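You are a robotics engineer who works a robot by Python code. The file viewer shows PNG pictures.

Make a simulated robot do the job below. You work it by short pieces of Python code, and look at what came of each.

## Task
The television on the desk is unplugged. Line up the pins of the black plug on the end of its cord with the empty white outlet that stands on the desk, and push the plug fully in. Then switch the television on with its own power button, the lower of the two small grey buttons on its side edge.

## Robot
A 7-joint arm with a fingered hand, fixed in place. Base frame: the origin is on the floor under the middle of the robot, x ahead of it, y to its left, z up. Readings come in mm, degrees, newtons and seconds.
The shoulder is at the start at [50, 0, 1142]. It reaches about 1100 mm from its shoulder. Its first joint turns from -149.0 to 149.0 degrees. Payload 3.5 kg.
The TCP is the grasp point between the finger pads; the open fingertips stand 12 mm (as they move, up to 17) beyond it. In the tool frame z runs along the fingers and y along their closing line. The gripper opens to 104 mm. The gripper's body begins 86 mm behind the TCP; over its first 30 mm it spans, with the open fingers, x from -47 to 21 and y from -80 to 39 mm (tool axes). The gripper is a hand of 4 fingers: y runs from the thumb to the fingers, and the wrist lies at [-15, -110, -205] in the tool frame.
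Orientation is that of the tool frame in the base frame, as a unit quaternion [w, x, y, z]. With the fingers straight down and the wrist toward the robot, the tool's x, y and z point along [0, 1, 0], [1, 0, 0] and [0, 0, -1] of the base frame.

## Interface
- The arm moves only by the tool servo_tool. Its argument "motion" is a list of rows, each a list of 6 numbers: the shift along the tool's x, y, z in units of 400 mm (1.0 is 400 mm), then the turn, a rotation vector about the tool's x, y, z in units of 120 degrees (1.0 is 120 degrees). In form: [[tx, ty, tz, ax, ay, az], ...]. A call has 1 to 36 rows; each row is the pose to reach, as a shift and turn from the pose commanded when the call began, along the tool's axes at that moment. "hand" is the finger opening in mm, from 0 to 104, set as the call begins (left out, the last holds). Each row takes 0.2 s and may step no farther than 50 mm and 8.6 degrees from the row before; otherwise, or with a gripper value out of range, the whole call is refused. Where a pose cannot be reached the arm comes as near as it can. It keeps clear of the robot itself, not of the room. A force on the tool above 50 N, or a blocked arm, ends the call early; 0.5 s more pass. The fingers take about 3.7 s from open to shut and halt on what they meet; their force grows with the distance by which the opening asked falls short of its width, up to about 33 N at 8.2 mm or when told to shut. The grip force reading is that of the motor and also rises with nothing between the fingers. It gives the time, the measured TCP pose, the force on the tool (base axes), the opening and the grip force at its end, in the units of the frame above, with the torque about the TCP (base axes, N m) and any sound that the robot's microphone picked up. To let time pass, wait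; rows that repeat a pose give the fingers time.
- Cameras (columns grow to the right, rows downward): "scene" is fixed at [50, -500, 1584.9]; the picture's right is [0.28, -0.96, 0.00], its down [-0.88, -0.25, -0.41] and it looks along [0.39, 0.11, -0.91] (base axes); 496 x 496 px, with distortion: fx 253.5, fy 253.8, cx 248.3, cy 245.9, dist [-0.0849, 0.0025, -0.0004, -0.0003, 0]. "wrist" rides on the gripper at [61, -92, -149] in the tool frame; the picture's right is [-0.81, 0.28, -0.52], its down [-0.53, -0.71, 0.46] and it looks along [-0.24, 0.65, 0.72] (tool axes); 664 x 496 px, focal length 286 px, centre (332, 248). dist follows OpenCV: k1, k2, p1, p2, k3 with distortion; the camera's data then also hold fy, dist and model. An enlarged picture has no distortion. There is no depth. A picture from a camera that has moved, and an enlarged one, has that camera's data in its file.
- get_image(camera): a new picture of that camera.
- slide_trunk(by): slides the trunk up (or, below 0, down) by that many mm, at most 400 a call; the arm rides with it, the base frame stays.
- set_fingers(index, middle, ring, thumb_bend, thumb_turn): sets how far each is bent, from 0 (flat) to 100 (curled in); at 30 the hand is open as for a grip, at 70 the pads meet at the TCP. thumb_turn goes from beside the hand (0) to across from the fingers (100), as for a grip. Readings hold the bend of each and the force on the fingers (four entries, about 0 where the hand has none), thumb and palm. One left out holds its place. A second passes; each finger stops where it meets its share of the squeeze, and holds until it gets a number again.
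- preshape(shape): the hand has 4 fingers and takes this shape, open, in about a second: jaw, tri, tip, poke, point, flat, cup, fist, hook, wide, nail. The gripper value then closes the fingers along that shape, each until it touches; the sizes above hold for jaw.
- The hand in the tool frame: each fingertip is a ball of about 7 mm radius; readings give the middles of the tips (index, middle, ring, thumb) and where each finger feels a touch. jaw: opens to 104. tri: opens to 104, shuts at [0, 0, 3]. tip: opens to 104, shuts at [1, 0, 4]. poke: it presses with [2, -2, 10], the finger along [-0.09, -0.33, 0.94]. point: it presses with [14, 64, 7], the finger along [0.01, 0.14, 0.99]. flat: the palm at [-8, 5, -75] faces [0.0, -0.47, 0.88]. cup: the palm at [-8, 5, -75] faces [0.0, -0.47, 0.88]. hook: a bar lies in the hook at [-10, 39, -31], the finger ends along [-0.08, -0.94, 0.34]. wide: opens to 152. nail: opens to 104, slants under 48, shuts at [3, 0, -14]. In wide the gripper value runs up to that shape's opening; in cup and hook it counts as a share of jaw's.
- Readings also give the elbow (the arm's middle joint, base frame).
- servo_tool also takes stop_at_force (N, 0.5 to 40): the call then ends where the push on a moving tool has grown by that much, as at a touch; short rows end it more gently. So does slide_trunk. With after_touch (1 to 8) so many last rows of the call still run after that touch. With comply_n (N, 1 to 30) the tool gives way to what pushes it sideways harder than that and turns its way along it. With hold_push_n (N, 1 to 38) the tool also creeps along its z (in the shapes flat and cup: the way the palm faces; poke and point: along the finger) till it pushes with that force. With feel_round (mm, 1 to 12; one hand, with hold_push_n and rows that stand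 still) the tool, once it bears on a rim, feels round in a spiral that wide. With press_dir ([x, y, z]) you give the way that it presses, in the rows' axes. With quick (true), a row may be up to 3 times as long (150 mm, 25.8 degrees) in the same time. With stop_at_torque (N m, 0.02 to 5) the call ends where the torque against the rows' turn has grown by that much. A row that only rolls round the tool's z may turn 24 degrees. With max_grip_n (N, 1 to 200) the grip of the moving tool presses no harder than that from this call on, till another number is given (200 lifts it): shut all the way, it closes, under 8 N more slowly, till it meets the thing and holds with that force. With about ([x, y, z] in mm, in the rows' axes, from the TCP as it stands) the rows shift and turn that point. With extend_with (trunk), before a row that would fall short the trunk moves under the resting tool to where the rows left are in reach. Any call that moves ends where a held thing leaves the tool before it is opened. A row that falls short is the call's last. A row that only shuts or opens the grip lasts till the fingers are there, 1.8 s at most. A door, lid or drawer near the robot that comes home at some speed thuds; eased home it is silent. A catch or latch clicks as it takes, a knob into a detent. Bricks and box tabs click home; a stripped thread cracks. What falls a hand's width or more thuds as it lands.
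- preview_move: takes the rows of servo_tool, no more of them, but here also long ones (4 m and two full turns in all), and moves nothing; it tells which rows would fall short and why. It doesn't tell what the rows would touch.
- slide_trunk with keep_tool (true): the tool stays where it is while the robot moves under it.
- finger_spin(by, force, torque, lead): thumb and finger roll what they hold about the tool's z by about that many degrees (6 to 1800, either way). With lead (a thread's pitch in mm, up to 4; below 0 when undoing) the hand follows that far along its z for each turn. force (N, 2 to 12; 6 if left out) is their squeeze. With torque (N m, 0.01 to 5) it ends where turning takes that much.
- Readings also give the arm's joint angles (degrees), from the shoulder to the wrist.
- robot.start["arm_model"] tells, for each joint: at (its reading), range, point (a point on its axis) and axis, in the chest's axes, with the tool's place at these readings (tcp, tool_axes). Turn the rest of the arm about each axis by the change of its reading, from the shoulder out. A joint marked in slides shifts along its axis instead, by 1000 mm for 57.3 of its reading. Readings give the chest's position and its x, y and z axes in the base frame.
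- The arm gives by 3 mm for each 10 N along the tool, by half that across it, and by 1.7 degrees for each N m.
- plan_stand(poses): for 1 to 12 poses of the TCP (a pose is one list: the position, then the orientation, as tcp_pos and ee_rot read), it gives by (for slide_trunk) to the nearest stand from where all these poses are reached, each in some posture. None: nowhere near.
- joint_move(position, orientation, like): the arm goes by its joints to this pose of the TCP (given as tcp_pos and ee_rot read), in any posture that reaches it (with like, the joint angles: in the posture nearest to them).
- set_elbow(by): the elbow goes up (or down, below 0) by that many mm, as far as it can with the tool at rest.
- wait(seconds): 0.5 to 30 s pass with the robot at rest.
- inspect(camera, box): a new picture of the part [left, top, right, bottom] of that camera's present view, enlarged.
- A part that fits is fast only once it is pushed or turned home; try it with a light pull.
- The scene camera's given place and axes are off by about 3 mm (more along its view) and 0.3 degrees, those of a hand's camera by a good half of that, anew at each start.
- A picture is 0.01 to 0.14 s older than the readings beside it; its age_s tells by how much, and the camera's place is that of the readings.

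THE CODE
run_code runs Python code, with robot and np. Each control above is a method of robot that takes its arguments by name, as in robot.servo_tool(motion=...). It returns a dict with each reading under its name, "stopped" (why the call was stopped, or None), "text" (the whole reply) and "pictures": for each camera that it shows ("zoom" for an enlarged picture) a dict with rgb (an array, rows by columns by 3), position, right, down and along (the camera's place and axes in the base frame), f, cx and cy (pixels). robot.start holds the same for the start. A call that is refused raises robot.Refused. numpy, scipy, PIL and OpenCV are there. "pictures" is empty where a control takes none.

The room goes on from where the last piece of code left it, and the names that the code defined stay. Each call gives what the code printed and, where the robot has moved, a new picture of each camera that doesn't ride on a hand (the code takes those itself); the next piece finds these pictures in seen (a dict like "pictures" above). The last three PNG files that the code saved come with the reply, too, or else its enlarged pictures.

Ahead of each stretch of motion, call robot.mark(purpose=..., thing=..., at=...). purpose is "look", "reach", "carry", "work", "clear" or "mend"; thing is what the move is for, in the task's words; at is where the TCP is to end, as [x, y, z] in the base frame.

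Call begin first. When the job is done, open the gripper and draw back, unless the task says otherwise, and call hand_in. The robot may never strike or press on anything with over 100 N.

Request:
begin()

```text
The code runs in /workdir/runs/start0.
time: 0.0
tcp_pos: [595.7, 261.1, 1082.6]
ee_rot: [-0.001, 0.707, 0.707, -0.001]
force: [0.2, 0.1, 0.8]
moment: [0.02, 0.03, 0.01]
grip_width: 103.8
grasp_force: 0.0
shape: jaw
bend: [30.0, 30.0, 30.0, 30.0, 97.0]
finger forces: [0.0, 0.0, 0.0, 0.0, 0.0, 0.0]
fingertips: [[6.5, 58.0, 3.0], [-11.9, 59.1, 4.6], [-28.0, 58.4, 0.0], [-0.7, -59.3, 2.0]]
joint angles: [-29.2, 106.3, 3.4, 3.4, -17.8, -73.7, 29.2]
elbow: [398.8, 196.9, 1257.9]
trunk travel left (down, up): [-627.0, 83.0]
chest position: [-1.2, 0.1, 1140.8]
chest axes: [[1.0, 0.0002, 0.0005], [-0.0002, 1.0, -0.0008], [-0.0005, 0.0008, 1.0]]
at 0 s; pictures: scene
```

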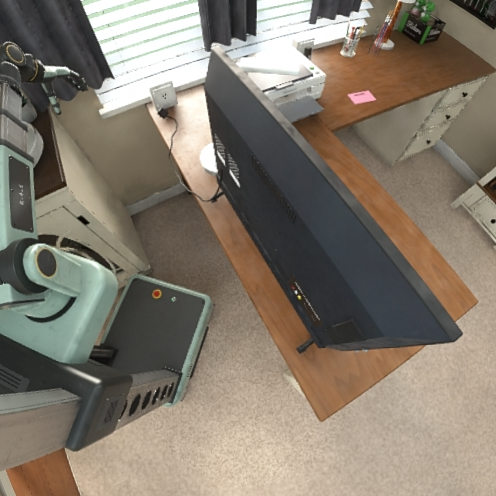

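```python
print(robot.start.keys())
print(robot.start['arm_model'])
from PIL import Image
def save(p,name): Image.fromarray(p['rgb']).save(name)
r=robot.inspect(camera='scene',box=[125,65,215,155]); z1=r['pictures']['zoom']; save(z1,'z1.png'); print({k:v for k,v in z1.items() if k!='rgb'}, z1['rgb'].shape)
r=robot.inspect(camera='scene',box=[120,30,320,230]); z2=r['pictures']['zoom']; save(z2,'z2.png')
r=robot.get_image(camera='wrist'); w0=r['pictures']['wrist']; save(w0,'w0.png'); print({k:v for k,v in w0.items() if k!='rgb'})
```

```text
dict_keys(['stopped', 'text', 'time', 'tcp_pos', 'ee_rot', 'force', 'moment', 'grip_width', 'grasp_force', 'shape', 'bend', 'finger forces', 'fingertips', 'joint angles', 'elbow', 'trunk travel left (down, up)', 'chest position', 'chest axes', 'pictures', 'arm_model'])
{'at': [-29.2, 106.27, 3.45, 3.45, -17.8, -73.7, 29.2], 'range': [[-147.0, 147.0], [38.0, 138.0], [0.0, 14.0], [0.0, 14.0], [-164.0, 164.0], [-115.0, 115.0], [-172.0, 172.0]], 'point': [[50.5, -0.8, -129.4], [50.5, -0.9, 0.6], [335.7, 158.4, 95.9], [402.9, 195.9, 118.4], [402.9, 195.9, 118.4], [486.7, 242.8, 146.4], [525.8, 242.8, 94.5]], 'axis': [[-0.0005, 0.0008, -1.0], [0.4879, -0.8729, -0.0009], [0.8381, 0.4682, 0.2801], [0.8381, 0.4682, 0.2801], [0.8381, 0.4682, 0.2801], [0.3899, -0.8731, 0.2927], [0.6014, 0.0008, -0.7989]], 'slides': [False, False, True, True, False, False, False], 'tcp': [597.0, 258.0, -58.9], 'tool_axes': [[-0.0002, 1.0, 0.0008], [1.0, 0.0002, -0.0005], [-0.0005, 0.0008, -1.0]]}
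{'position': array([  50. , -500. , 1584.9]), 'right': array([ 0.2765, -0.961 ,  0.    ]), 'down': array([-0.8787, -0.2528, -0.405 ]), 'along': array([ 0.3892,  0.112 , -0.9143]), 'f': 1228.4, 'cx': 650.6, 'cy': 941.3, 'age_s': 0.051} (496, 496, 3)
{'position': array([ 504. ,  321.9, 1231.8]), 'right': array([ 0.2748, -0.8094,  0.519 ]), 'down': array([-0.7118, -0.5342, -0.4562]), 'along': array([ 0.6465, -0.244 , -0.7228]), 'f': 286.1, 'cx': 332.0, 'cy': 248.0, 'age_s': 0.052}
at 0 s; pictures: z1.png, z2.png, w0.png
```

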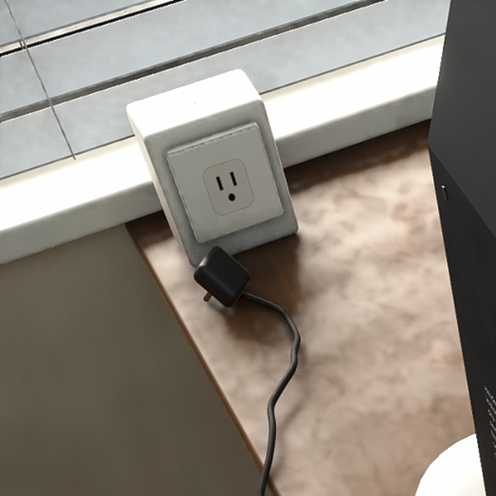

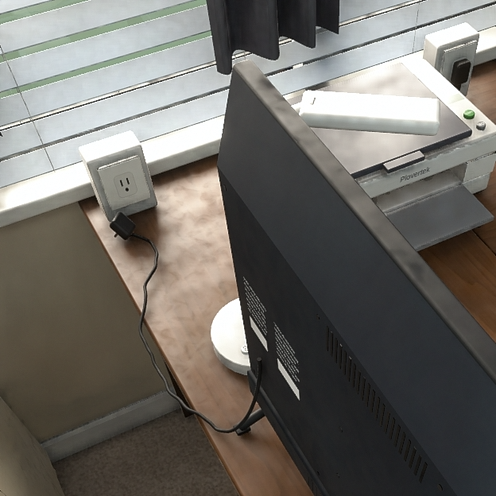

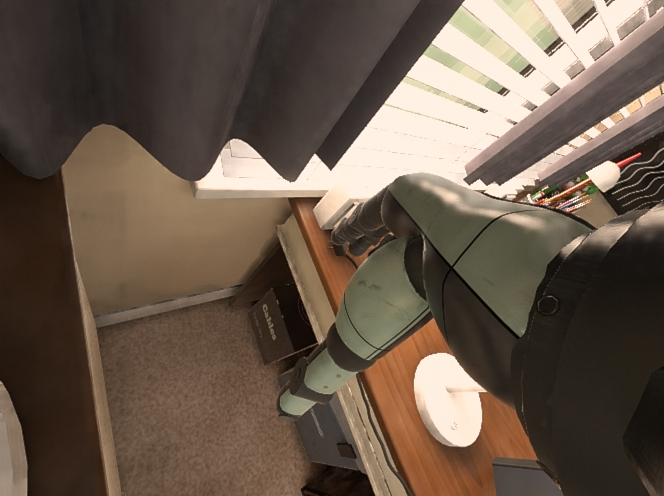

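```python
import cv2
from scipy.spatial.transform import Rotation as Rot
K=np.array([[253.5,0,248.3],[0,253.8,245.9],[0,0,1]]);D=np.array([-0.0849, 0.0025, -0.0004, -0.0003, 0])
S=robot.start['pictures']['scene']
print({k:v for k,v in S.items() if k!='rgb'})
def ray(p,u,v):
    if 'dist' in p and p['dist'] is not None:
        x,y=cv2.undistortPoints(np.array([[[u,v]]],float),K,D)[0,0]
    else:
        x=(u-p['cx'])/p['f'];y=(v-p['cy'])/p['f']
    d=np.array(p['along'])+x*np.array(p['right'])+y*np.array(p['down'])
    return np.array(p['position'],float),d/np.linalg.norm(d)
def hit(p,u,v,z,ax=2):
    o,d=ray(p,u,v);return o+d*(z-o[ax])/d[ax]
def tri(*obs):
    A=np.zeros((3,3));b=np.zeros(3);R=[]
    for p,u,v in obs:
        o,d=ray(p,u,v);M=np.eye(3)-np.outer(d,d);A+=M;b+=M@o;R.append((o,M))
    x=np.linalg.solve(A,b);return x,[round(float(np.linalg.norm(M@(x-o))),2) for o,M in R]
def proj(p,X):
    d=np.array(X,float)-p['position'];x=d@p['right']/(d@p['along']);y=d@p['down']/(d@p['along'])
    return np.array([p['cx']+p['f']*x,p['cy']+p['f']*y])
def zoom(cam,box,name,scale=1):
    p=robot.inspect(camera=cam,box=box)['pictures']['zoom']
    im=Image.fromarray(p['rgb'])
    if scale!=1: im=im.resize((im.width*scale,im.height*scale),Image.LANCZOS)
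    im.save(name);return p
np.set_printoptions(precision=2,suppress=True)
z3=zoom('scene',[145,85,185,125],'z3.png',2)
z4=zoom('wrist',[280,170,400,290],'z4.png')
z5=zoom('scene',[280,260,480,420],'z5.png',2)
print(z4['rgb'].shape,z5['rgb'].shape)
print(tri((z1,126,226),(w0,289,199)))
```

```text
{'position': array([  50. , -500. , 1584.9]), 'right': array([ 0.2765, -0.961 ,  0.    ]), 'down': array([-0.8787, -0.2528, -0.405 ]), 'along': array([ 0.3892,  0.112 , -0.9143]), 'f': 253.5, 'cx': 248.3, 'cy': 245.9, 'fy': 253.8, 'dist': array([-0.0849,  0.0025, -0.0004, -0.0003,  0.    ]), 'model': 'radial', 'age_s': 0.051}
(496, 664, 3) (496, 496, 3)
(array([980.49, 301.15, 768.64]), [7.43, 7.43])
at 0 s; pictures: z3.png, z4.png, z5.png
```

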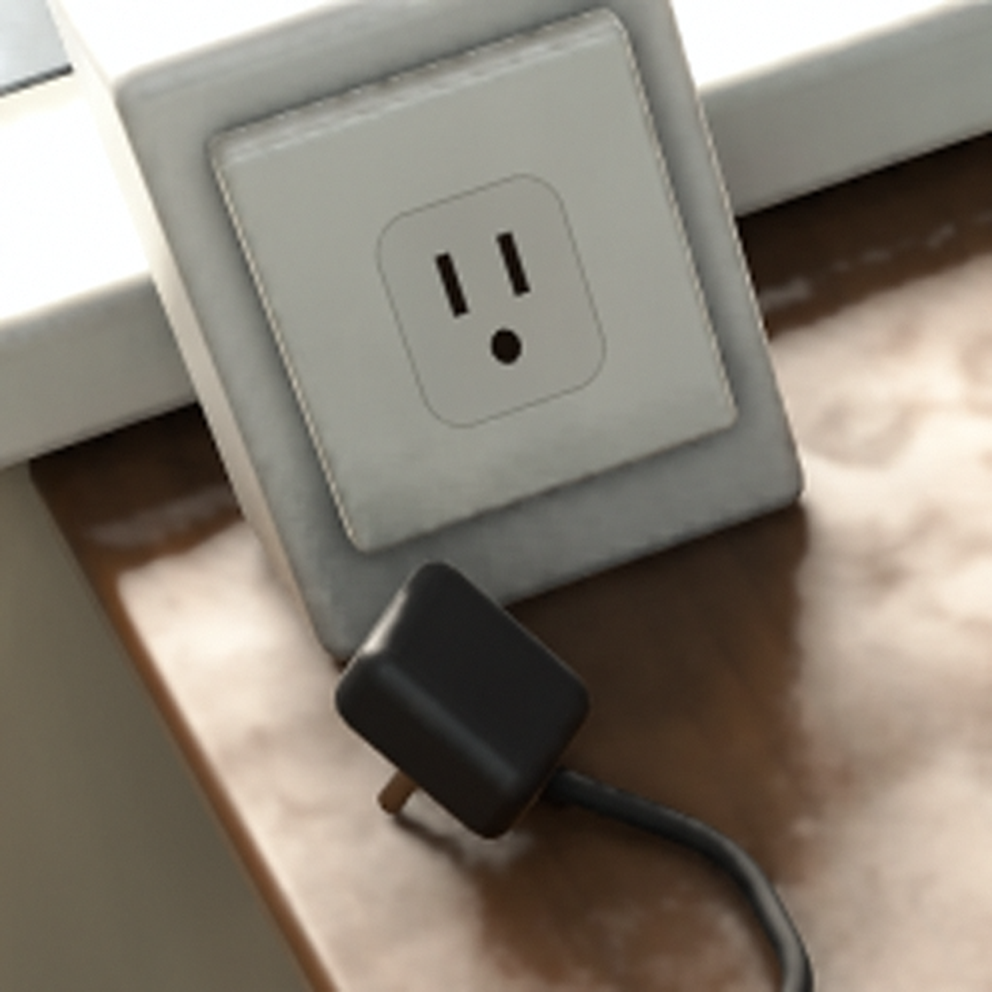

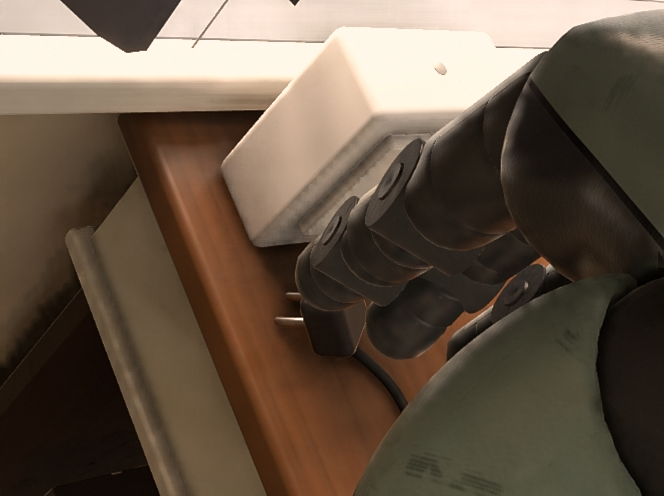

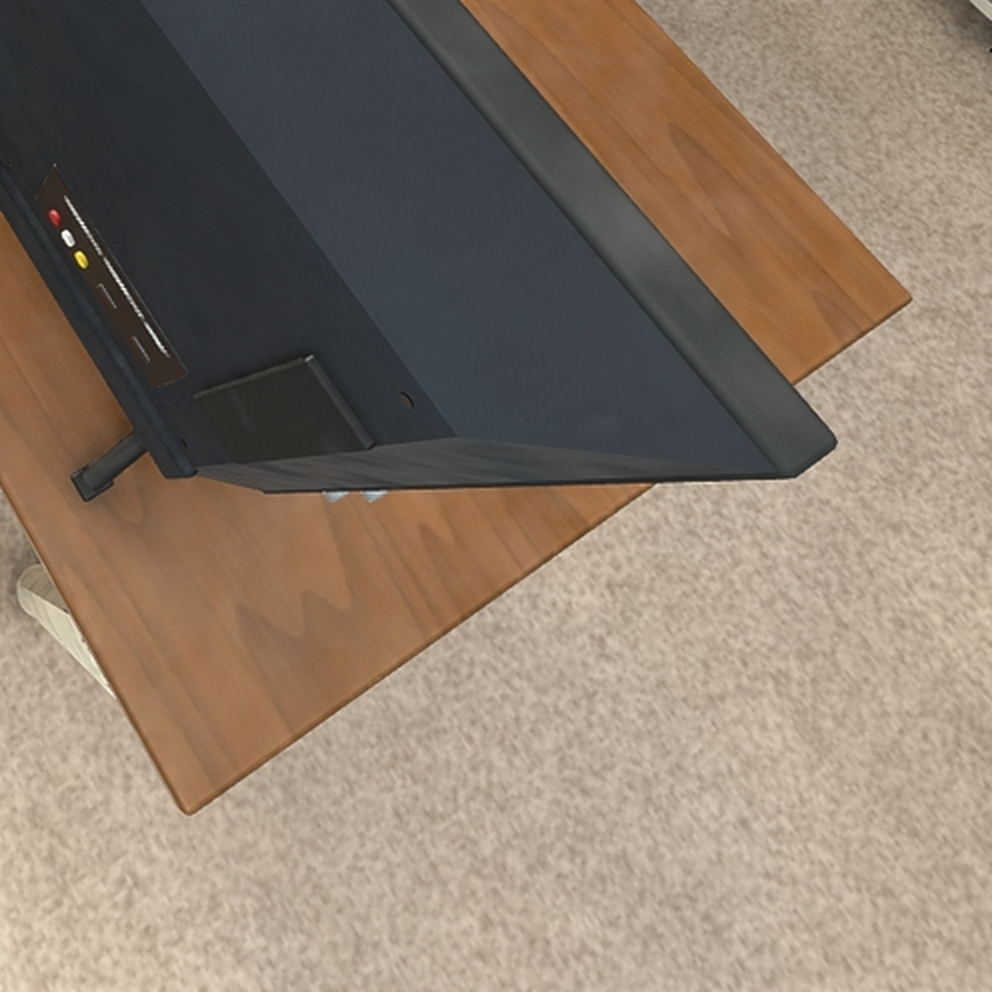

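```python
print('box FLB',tri((z3,166,329),(z4,256,246)))
print('box FLT',tri((z3,59,42),(z4,374,115)))
print('hole',tri((z1,196,102),(z4,440,68)))
print('pin tip',tri((z3,194,402),(z4,276,321)))
print('pin tip b',tri((z3,194,402),(z4,286,295)))
print('cord exit',tri((z3,275,392),(z4,356,353)))
for z in (750,760,770):
  print(z)
  for n,(u,v) in dict(FLB=(166,329),FRB=(402,249),deskc=(15,232),deske=(155,496)).items(): print(n,hit(z3,u,v,z))
  for n,(u,v) in dict(c1=(94,407),c2=(456,150),foot=(42,248)).items(): print(n,hit(z5,u,v,z))
  for n,(u,v) in dict(FLB=(256,246),BLB=(221,165),e1=(118,120),e2=(268,496)).items(): print(n,hit(z4,u,v,z))
z6=zoom('wrist',[315,225,365,270],'z6.png')
z7=zoom('scene',[300,325,380,375],'z7.png',2)
```

```text
box FLB (array([940.24, 206.99, 780.16]), [2.47, 2.47])
box FLT (array([944.08, 209.93, 896.45]), [3.87, 3.87])
hole (array([1001.35,  187.51,  898.37]), [2.33, 2.33])
pin tip (array([905.92, 179.73, 777.32]), [2.63, 2.63])
pin tip b (array([915.24, 182.41, 778.07]), [4.35, 4.35])
cord exit (array([904.22, 137.2 , 792.75]), [2.51, 2.51])
750
FLB [977.41 234.83 750.  ]
FRB [1054.08  155.25  750.  ]
deskc [1016.5   326.44  750.  ]
deske [882.   196.15 750.  ]
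c1 [ -67.3  -752.33  750.  ]
c2 [  421.43 -1245.9    750.  ]
foot [ 102.59 -649.03  750.  ]
FLB [965.75 200.03 750.  ]
BLB [1004.39  239.14  750.  ]
e1 [987.24 302.75 750.  ]
e2 [824.78 141.21 750.  ]
760
FLB [966.31 226.03 760.  ]
FRB [1042.06  147.4   760.  ]
deskc [1004.92  316.54  760.  ]
deske [872.03 187.81 760.  ]
c1 [ -65.9  -749.31  760.  ]
c2 [  416.99 -1236.96   760.  ]
foot [ 101.96 -647.25  760.  ]
FLB [956.16 202.56 760.  ]
BLB [994.   240.86 760.  ]
e1 [977.21 303.15 760.  ]
e2 [818.12 144.96 760.  ]
770
FLB [955.2  217.23 770.  ]
FRB [1030.03  139.55  770.  ]
deskc [993.34 306.64 770.  ]
deske [862.07 179.47 770.  ]
c1 [ -64.49 -746.29  770.  ]
c2 [  412.54 -1228.03   770.  ]
foot [ 101.33 -645.46  770.  ]
FLB [946.58 205.09 770.  ]
BLB [983.61 242.58 770.  ]
e1 [967.18 303.55 770.  ]
e2 [811.46 148.71 770.  ]
at 0 s; pictures: z6.png, z7.png
```

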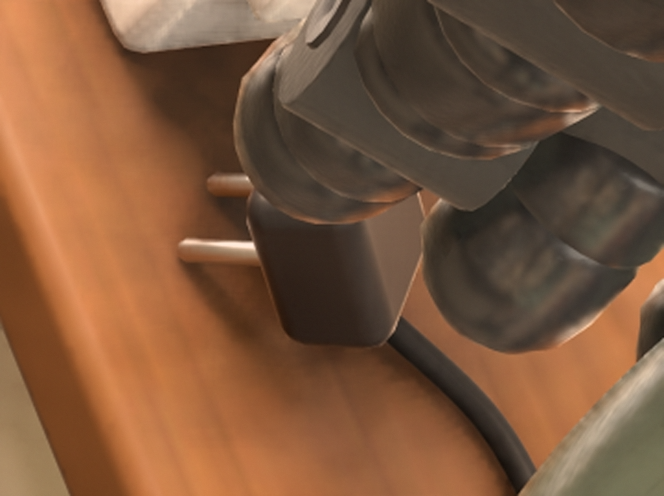

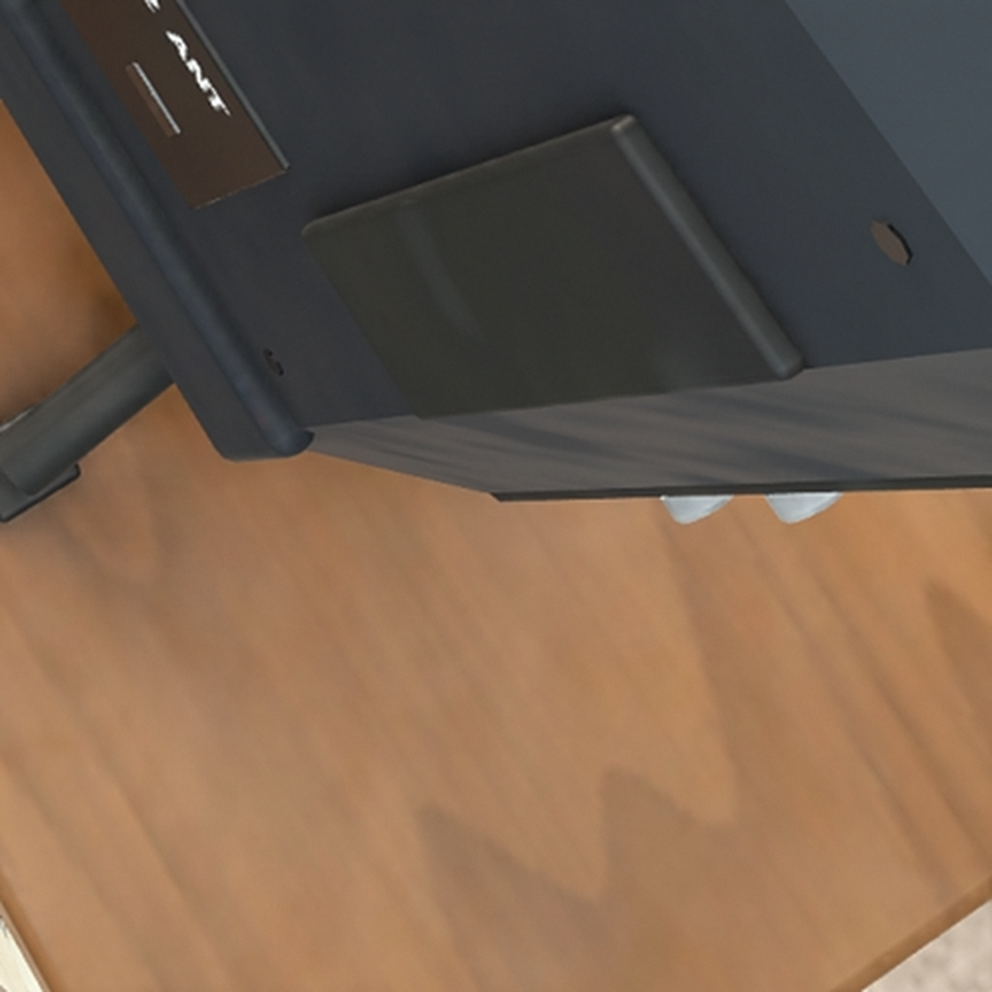

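```python
def plane(p,a,b):
    _,d1=ray(p,*a);_,d2=ray(p,*b);n=np.cross(d1,d2);return n/np.linalg.norm(n)
n1=plane(z3,(204,388),(194,402));n2=plane(z6,(258,253),(180,249))
d=np.cross(n1,n2);d/=np.linalg.norm(d);print('pin dir',d)
A=np.array([1,1,0])/2**.5;B=np.array([1,-1,0])/2**.5
def ab(X): return np.array([X@A,X@B,X[2]])
print('lamp base',ab(hit(w0,448,400,795)),ab(hit(w0,430,354,795)),ab(hit(w0,465,447,795)),ab(hit(z2,212,330,795)))
print('tv foot far',ab(hit(z2,240,432,782)),'near',ab(hit(z5,42,248,782)))
for z in (1200,1250,1300,1350):
    print(z,'tv top far',ab(hit(z2,237,64,z)),ab(hit(z2,253,62,z)),'near',ab(hit(z5,395,238,z)),ab(hit(z5,418,222,z)))
for z in (800,820,840):
    print(z,'tv bottom near',ab(hit(z5,133,246,z)),ab(hit(z5,85,238,z)))
print('plug',ab(np.array([915,160,790])))
print('tv corner wrist',[ab(hit(w0,493,458,z)) for z in (800,830,860)])
z8=zoom('wrist',[380,300,640,496],'z8.png')
z9=zoom('scene',[0,0,248,248],'z9.png',2)
z10=zoom('scene',[152,103,176,127],'z10.png',2)
```

```text
pin dir [ 0.04  0.67 -0.74]
lamp base [389.11 634.47 795.  ] [479.21 646.13 795.  ] [308.45 620.17 795.  ] [432.89 581.06 795.  ]
tv foot far [218.23 532.4  782.  ] near [-383.78  526.01  782.  ]
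1200 tv top far [ 405.23  678.03 1200.  ] [ 399.77  696.35 1200.  ] near [-460.33  667.64 1200.  ] [-460.83  689.53 1200.  ]
1250 tv top far [ 311.25  640.48 1250.  ] [ 306.5   656.41 1250.  ] near [-441.87  631.43 1250.  ] [-442.3   650.48 1250.  ]
1300 tv top far [ 217.28  602.92 1300.  ] [ 213.23  616.47 1300.  ] near [-423.41  595.22 1300.  ] [-423.77  611.42 1300.  ]
1350 tv top far [ 123.3   565.36 1350.  ] [ 119.97  576.54 1350.  ] near [-404.94  559.01 1350.  ] [-405.24  572.37 1350.  ]
800 tv bottom near [-440.78  633.87  800.  ] [-400.49  582.07  800.  ]
820 tv bottom near [-437.66  627.63  820.  ] [-398.39  577.14  820.  ]
840 tv bottom near [-434.53  621.39  840.  ] [-396.3   572.22  840.  ]
plug [760.14 533.87 790.  ]
tv corner wrist [array([259.8 , 675.24, 800.  ]), array([282.32, 637.28, 830.  ]), array([304.85, 599.31, 860.  ])]
at 0 s; pictures: z8.png, z9.png, z10.png
```

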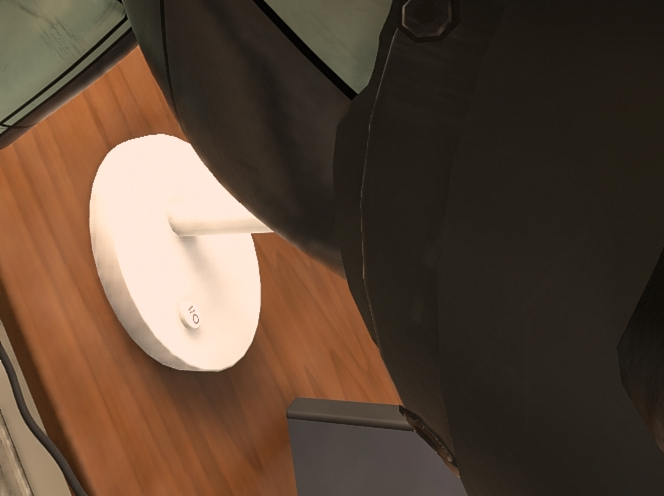

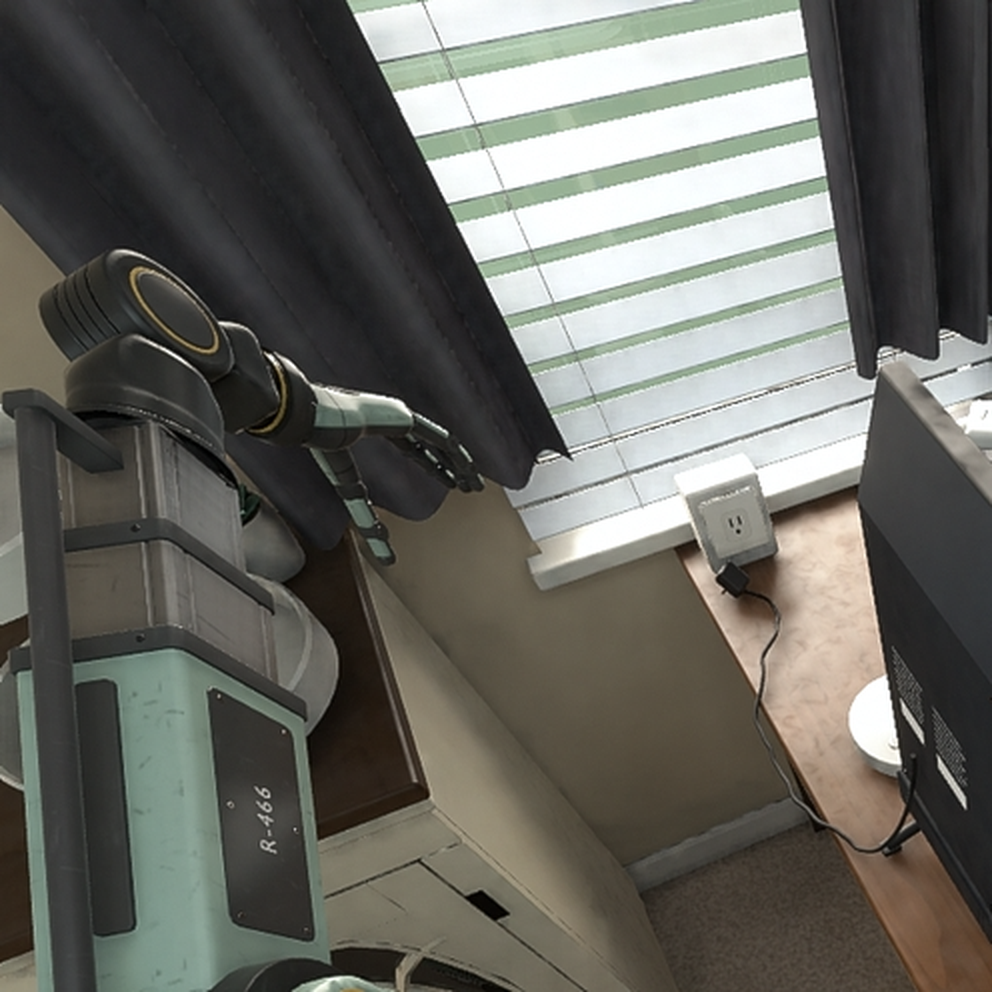

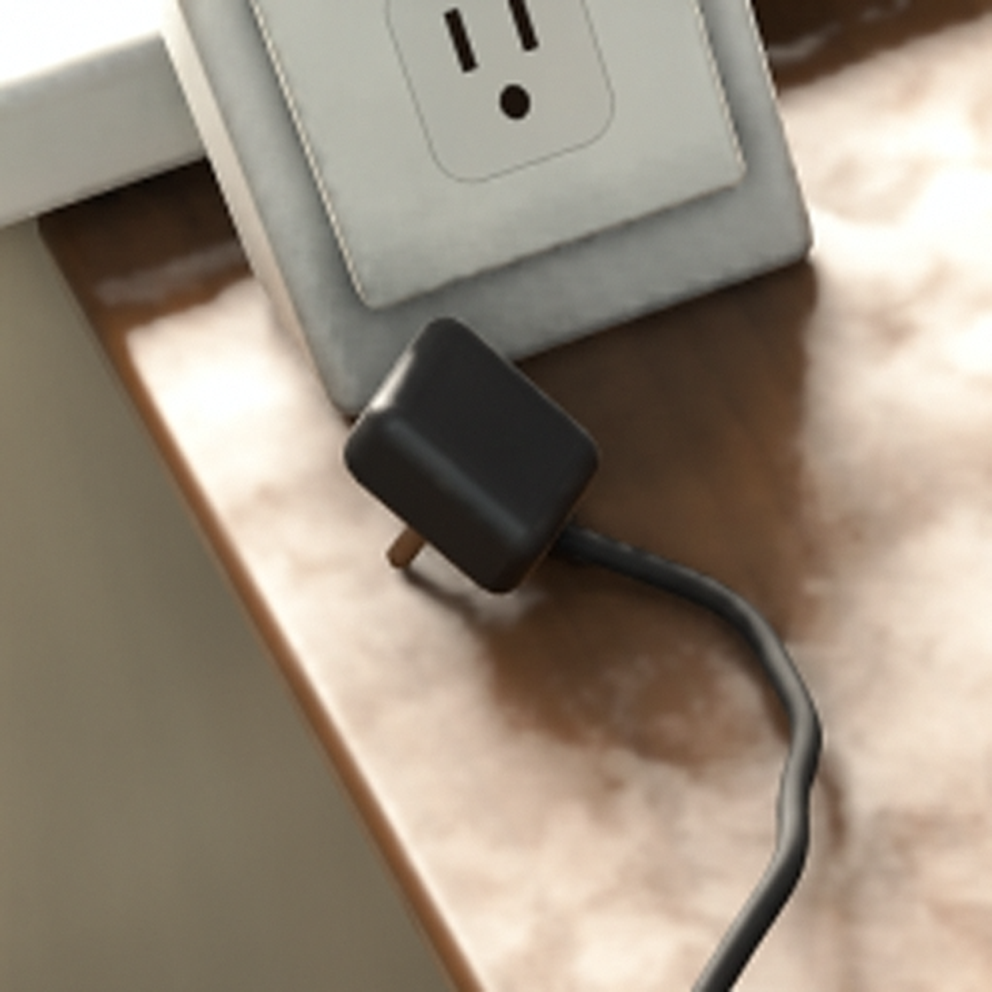

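```python
print('curtain',[ (ab(x[0]),x[1]) for x in [tri((z9,286,229),(w0,332,169))]])
print('sill',[ (ab(x[0]),x[1]) for x in [tri((z9,271,294),(w0,196,197))]])
last=robot.start
def Rq(q): return Rot.from_quat([q[1],q[2],q[3],q[0]]).as_matrix()
def qR(R):
    q=Rot.from_matrix(R).as_quat();return [q[3],q[0],q[1],q[2]]
def pose(r=None):
    r=r or last;return np.array(r['tcp_pos'],float),Rq(r['ee_rot'])
def frame(y,z):
    z=np.array(z,float);z/=np.linalg.norm(z);y=np.array(y,float);y-=z*(y@z);y/=np.linalg.norm(y);return np.column_stack([np.cross(y,z),y,z])
def row(p0,R0,p,R):
    return [float(v) for v in np.r_[R0.T@(p-p0)/400,Rot.from_matrix(R0.T@R).as_rotvec(degrees=True)/120]]
def rows_to(p,R,step=35,astep=6,n=None):
    p0,R0=pose();p=np.array(p,float);rv=Rot.from_matrix(R0.T@R).as_rotvec()
    if n is None: n=max(2,int(np.ceil(1.25*max(np.linalg.norm(p-p0)/step,np.degrees(np.linalg.norm(rv))/astep))))
    out=[]
    for i in range(1,n+1):
        t=i/n;s=0.4*t+0.6*(3*t*t-2*t**3)
        out.append(row(p0,R0,p0+s*(p-p0),R0@Rot.from_rotvec(rv*s).as_matrix()))
    return out
def show(r):
    global last;last=r
    for k in ('stopped','time','tcp_pos','ee_rot','force','moment','grip_width','grasp_force','bend','finger forces','fingertips','joint angles'): print(k,r.get(k))
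    for k in r:
        if k not in robot.start: print('*',k,r[k])
    return r
Rg=frame([1,0,0],[0,np.sin(np.radians(22)),-np.cos(np.radians(22))])
ppre=np.array([908,160,802])-130*Rg[:,2]
print(ppre)
print(robot.preview_move(motion=rows_to(ppre,Rg))['text'])
```

```text
curtain [(array([800.77, 401.15, 990.57]), [2.97, 2.97])]
sill [(array([896.57, 275.16, 788.48]), [3.11, 3.11])]
[908.   111.3  922.53]
every row is in reach
fingertips at the last pose, as now bent (base frame): [[967.0, 116.0, 923.0], [968.0, 100.0, 916.0], [968.0, 83.0, 913.0], [850.0, 110.0, 922.0]]
at 0 s; pictures: scene
```

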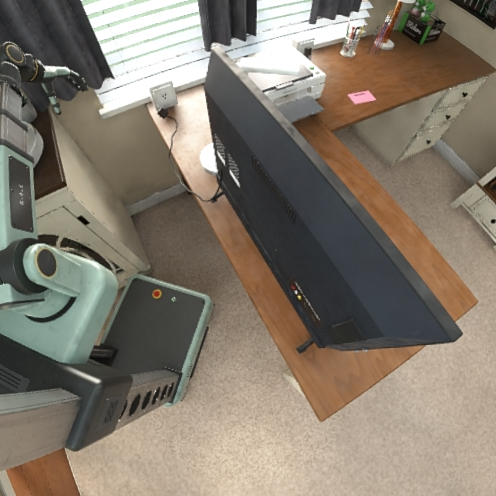

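```python
robot.mark(purpose='reach',thing='black plug',at=[float(v) for v in ppre])
show(robot.preshape(shape='tri'))
show(robot.servo_tool(motion=rows_to(ppre,Rg),hand=56))
w1=robot.get_image(camera='wrist')['pictures']['wrist'];save(w1,'w1.png')
c=proj(w1,[915,160,800]);print(c)
p1=zoom('wrist',[int(c[0]-50),int(c[1]-38),int(c[0]+50),int(c[1]+37)],'p1.png',2)
c=proj(w1,[978,168,840]);print(c)
o1=zoom('wrist',[int(c[0]-80),int(c[1]-60),int(c[0]+80),int(c[1]+60)],'o1.png',2)
```

```text
stopped None
time 0.9
tcp_pos [595.5, 260.8, 1083.1]
ee_rot [0.001, 0.707, 0.707, -0.001]
force [-0.4, 0.2, -0.7]
moment [0.01, 0.01, 0.02]
grip_width 102.0
grasp_force 0.0
bend [31.0, 30.0, 92.0, 30.0, 97.0]
finger forces [0.1, 0.0, 0.1, 0.0, 0.0, 0.1]
fingertips [[8.3, 57.9, 3.5], [-8.9, 58.9, 3.7], [-24.9, -7.6, -50.2], [-0.7, -59.3, 2.0]]
joint angles [-29.2, 106.3, 3.4, 3.4, -17.9, -73.8, 29.2]
stopped None
time 4.8
tcp_pos [909.3, 111.0, 921.1]
ee_rot [-0.134, 0.695, 0.694, 0.134]
force [-0.7, 0.3, -0.3]
moment [0.0, -0.02, -0.01]
grip_width 55.8
grasp_force 0.1
bend [48.0, 49.0, 95.0, 49.0, 100.0]
finger forces [0.1, 0.1, 0.0, 0.1, 0.0, 0.0]
fingertips [[8.8, 34.5, 4.0], [-9.4, 35.5, 2.3], [-24.9, -6.9, -56.5], [0.9, -35.8, 3.3]]
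joint angles [-1.5, 87.3, 10.0, 10.0, 21.7, -49.9, 0.4]
* joints allow a turn about the tool's z of [90.0, -80.0]
[261.7  341.47]
[280.84 267.1 ]
at 5 s; pictures: scene, w1.png, p1.png, o1.png
```

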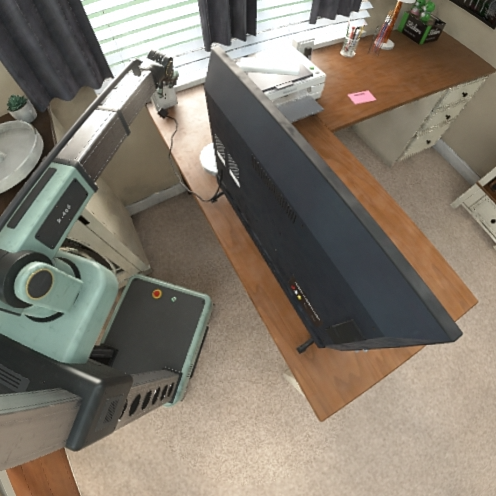

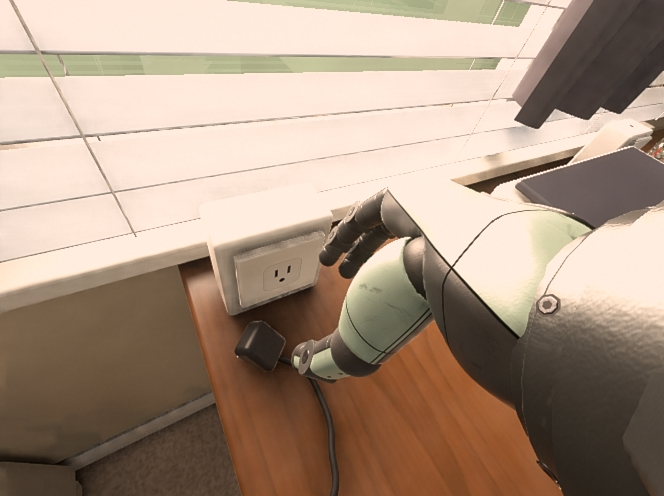

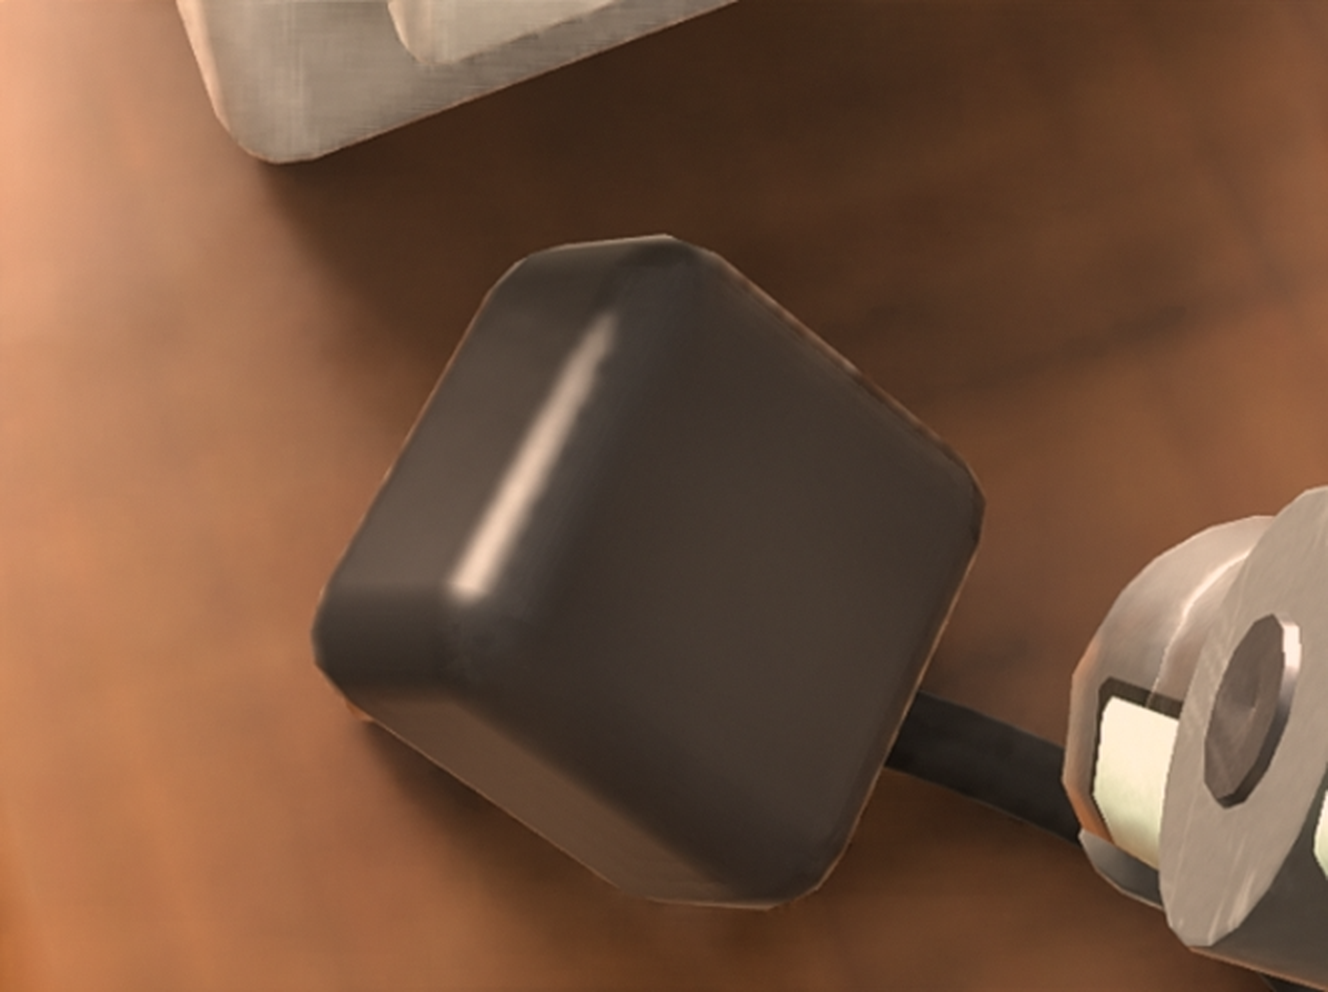

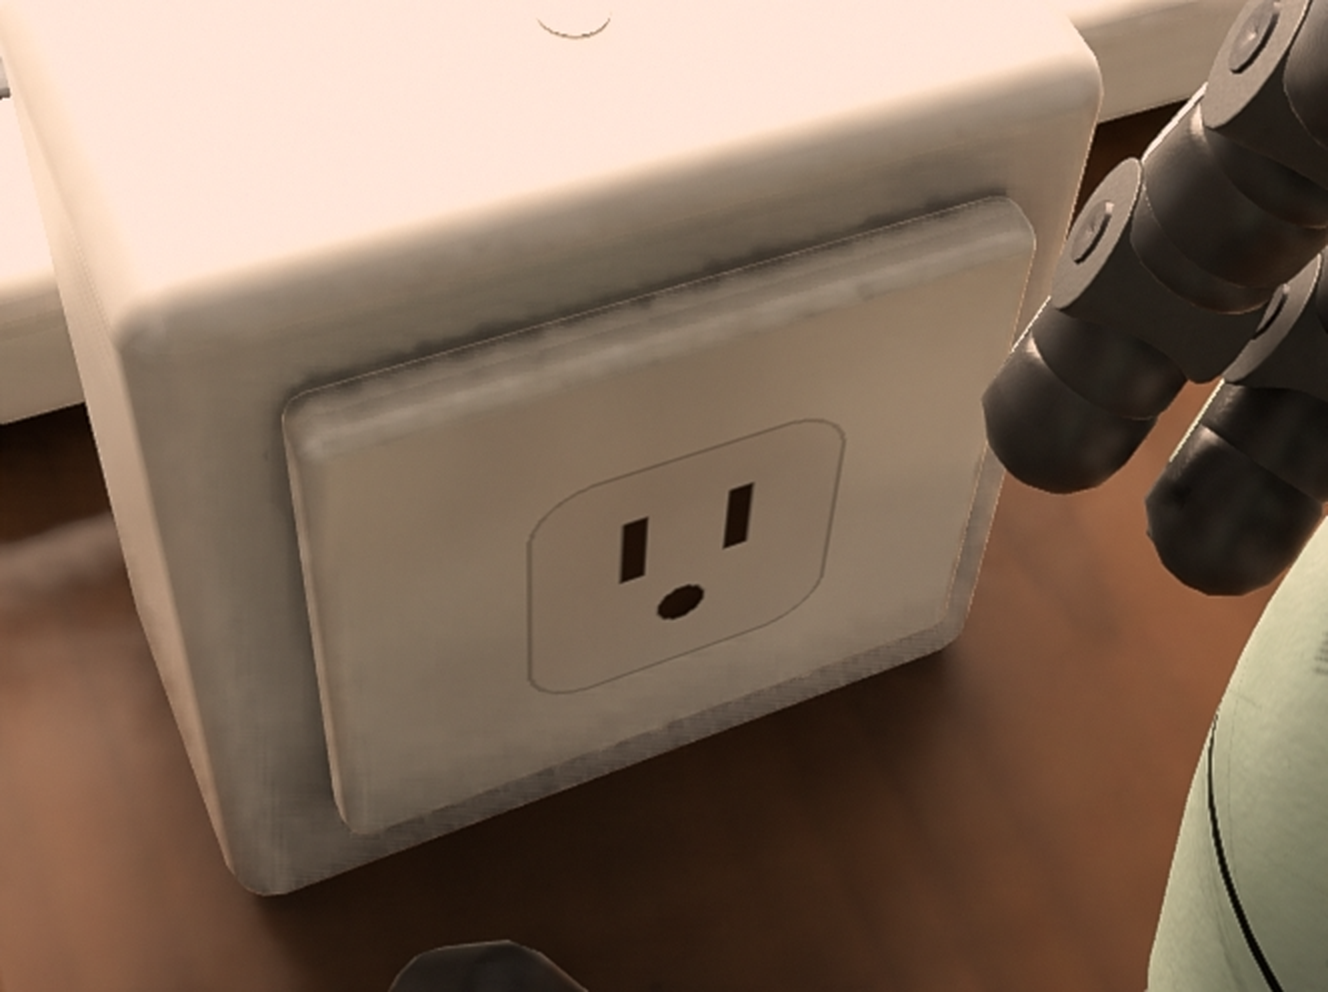

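```python
from scipy.optimize import least_squares, minimize_scalar
print('L',tri((z3,226,142.5),(o1,317,275)))
print('R',tri((z3,256.5,132),(o1,369,258)))
print('G',tri((z3,253,173.5),(o1,340,301)))
print('top hole',tri((z4,440,68),(o1,287,8)),tri((z1,196,102),(o1,287,8)))
print('FLB',tri((z4,256,246),(o1,127,446)),tri((z3,166,329),(o1,127,446)))
sil={'p1':(p1,np.array([(665,235),(600,240),(550,248),(520,260),(485,300),(440,380),(390,470),(340,565),(318,605),(312,635),(318,668),(345,700),(420,755),(520,822),(615,890),(650,902),(710,906),(770,908),(815,890),(845,850),(880,775),(930,665),(975,560),(985,510),(975,472),(940,435),(850,360),(780,303),(715,252)])/2),
'z10':(z10,np.array([(445,317),(425,324),(400,360),(370,405),(348,440),(344,460),(355,480),(400,520),(450,563),(480,587),(500,592),(520,583),(550,540),(580,500),(597,470),(596,447),(570,418),(520,372),(470,327)])/2),
'z6':(z6,np.array([(248,205),(249,225),(262,265),(277,315),(287,338),(302,345),(340,347),(380,345),(393,335),(405,300),(420,255),(424,225),(421,200)]))}
def raybox(o,d,c,R,h):
    o=R.T@(o-c);d=R.T@d;t0=-o@d;t=t0+np.linspace(-45,45,901)
    q=np.abs(o[None]+t[:,None]*d[None])-h
    s=np.linalg.norm(np.maximum(q,0),axis=1)+np.minimum(q.max(1),0);return s.min()
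R0p=frame([0,0.74,0.67],[0,0.67,-0.74]) # x: -width, y: up, z: pins
def res(x):
    c=x[:3];R=Rot.from_rotvec(x[3:6]).as_matrix()@R0p;h=x[6:9]-x[9];out=[]
    for k,(p,pts) in sil.items():
        off={'p1':np.zeros(3),'z10':x[10:13],'z6':x[13:16]}[k];w={'p1':1/.2,'z10':1/.5,'z6':1/.4}[k]
        for u,v in pts:
            o,d=ray(p,u,v);out.append(w*(raybox(o+off,d,c,R,h)-x[9]))
    return np.r_[out,x[10:13]/5,x[13:16]/2]
s=least_squares(res,np.r_[915,160,800,0,0,0,17,18,11,4,np.zeros(6)],diff_step=None,x_scale=np.r_[1,1,1,.02,.02,.02,np.ones(10)])
x=s.x;print(x,s.cost);Rp=Rot.from_rotvec(x[3:6]).as_matrix()@R0p;cp=x[:3].copy();print(Rp.T.round(3))
def shifted(p,off): q=dict(p);q['position']=p['position']+off;return q
a=shifted(z10,x[10:13]);b=shifted(z6,x[13:16])
for n,obs in dict(pin=[(a,197,281),(b,182,249)],pin3=[(a,197,281),(b,182,249),(p1,183,352)],cord=[(a,281,270),(b,395,330),(p1,452,363)]).items():
    X,e=tri(*obs);print(n,X,e,Rp.T@(X-cp))
for uv in [(182,249),(209,184)]:
    o,d=ray(b,*uv);o=Rp.T@(o-cp);d=Rp.T@d
    print([ (o+d*(xx-o[0])/d[0]) for xx in (-6.35,0,6.35)])
```

```text
L (array([960.41, 163.41, 857.67]), [2.61, 2.61])
R (array([970.  , 154.66, 857.03]), [2.75, 2.75])
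G (array([965.35, 159.16, 842.26]), [2.64, 2.64])
top hole (array([993.98, 188.71, 899.8 ]), [0.67, 0.67]) (array([995.26, 186.09, 902.03]), [3.69, 3.69])
FLB (array([937.56, 207.41, 779.32]), [0.07, 0.07]) (array([935.6 , 203.77, 786.74]), [1.62, 1.62])
[910.62 158.68 800.23   0.02   0.01  -0.02  17.89  19.77  11.95   5.94
  -3.54   1.82  -2.97  -0.31  -1.24   0.69] 5.358328171068671
[[-1.    0.02  0.01]
 [ 0.02  0.72  0.69]
 [ 0.01  0.69 -0.72]]
pin [901.53 179.75 778.37] [0.27, 0.27] [ 9.33  0.04 30.29]
pin3 [901.04 179.33 778.59] [0.18, 0.69, 0.72] [ 9.81 -0.13 29.83]
cord [905.9  138.09 790.44] [2.1, 2.42, 3.07] [  4.2  -21.78  -7.11]
[array([ -6.35, -15.38,  39.13]), array([ 0.  , -9.02, 35.44]), array([ 6.35, -2.65, 31.75])]
[array([-6.35,  3.25, 28.55]), array([ 0.  ,  9.34, 25.02]), array([ 6.35, 15.42, 21.49])]
at 5 s; pictures: none, as the robot has not moved
```

```python
P0,Rt=pose()
def toolcam(p,r=None):
    P,R=pose(r);q=dict(p);q['position']=R.T@(p['position']-P)
    for k in('right','down','along'):q[k]=R.T@p[k]
    return q
t=toolcam(o1);print(t['position'])
for n,uv,xs in [('tip',(530,211),(8.8,)),('dip disc',(546,116),(16,18,20)),('pip disc',(626,18),(18,20,22))]:
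    print(n,[hit(t,*uv,xx,ax=0) for xx in xs])
print('tip proj',proj(t,last['fingertips'][0])*2,proj(t,last['fingertips'][1])*2)
f1=zoom('scene',[130,35,200,105],'f1.png',2)
f2=zoom('scene',[286,33,322,69],'f2.png',2)
o2=zoom('wrist',[255,252,309,293],'o2.png',2)
```

```text
[  61.7   -91.45 -150.52]
tip [array([ 8.8 , 39.36,  7.94])]
dip disc [array([16.  , 50.95, -2.69]), array([18.  , 44.72, -9.16]), array([ 20.  ,  38.49, -15.63])]
pip disc [array([ 18.  ,  53.32, -29.64]), array([ 20.  ,  46.69, -35.17]), array([ 22.  ,  40.07, -40.7 ])]
tip proj [1066.88  443.25] [1246.55  534.16]
at 5 s; pictures: f1.png, f2.png, o2.png
```

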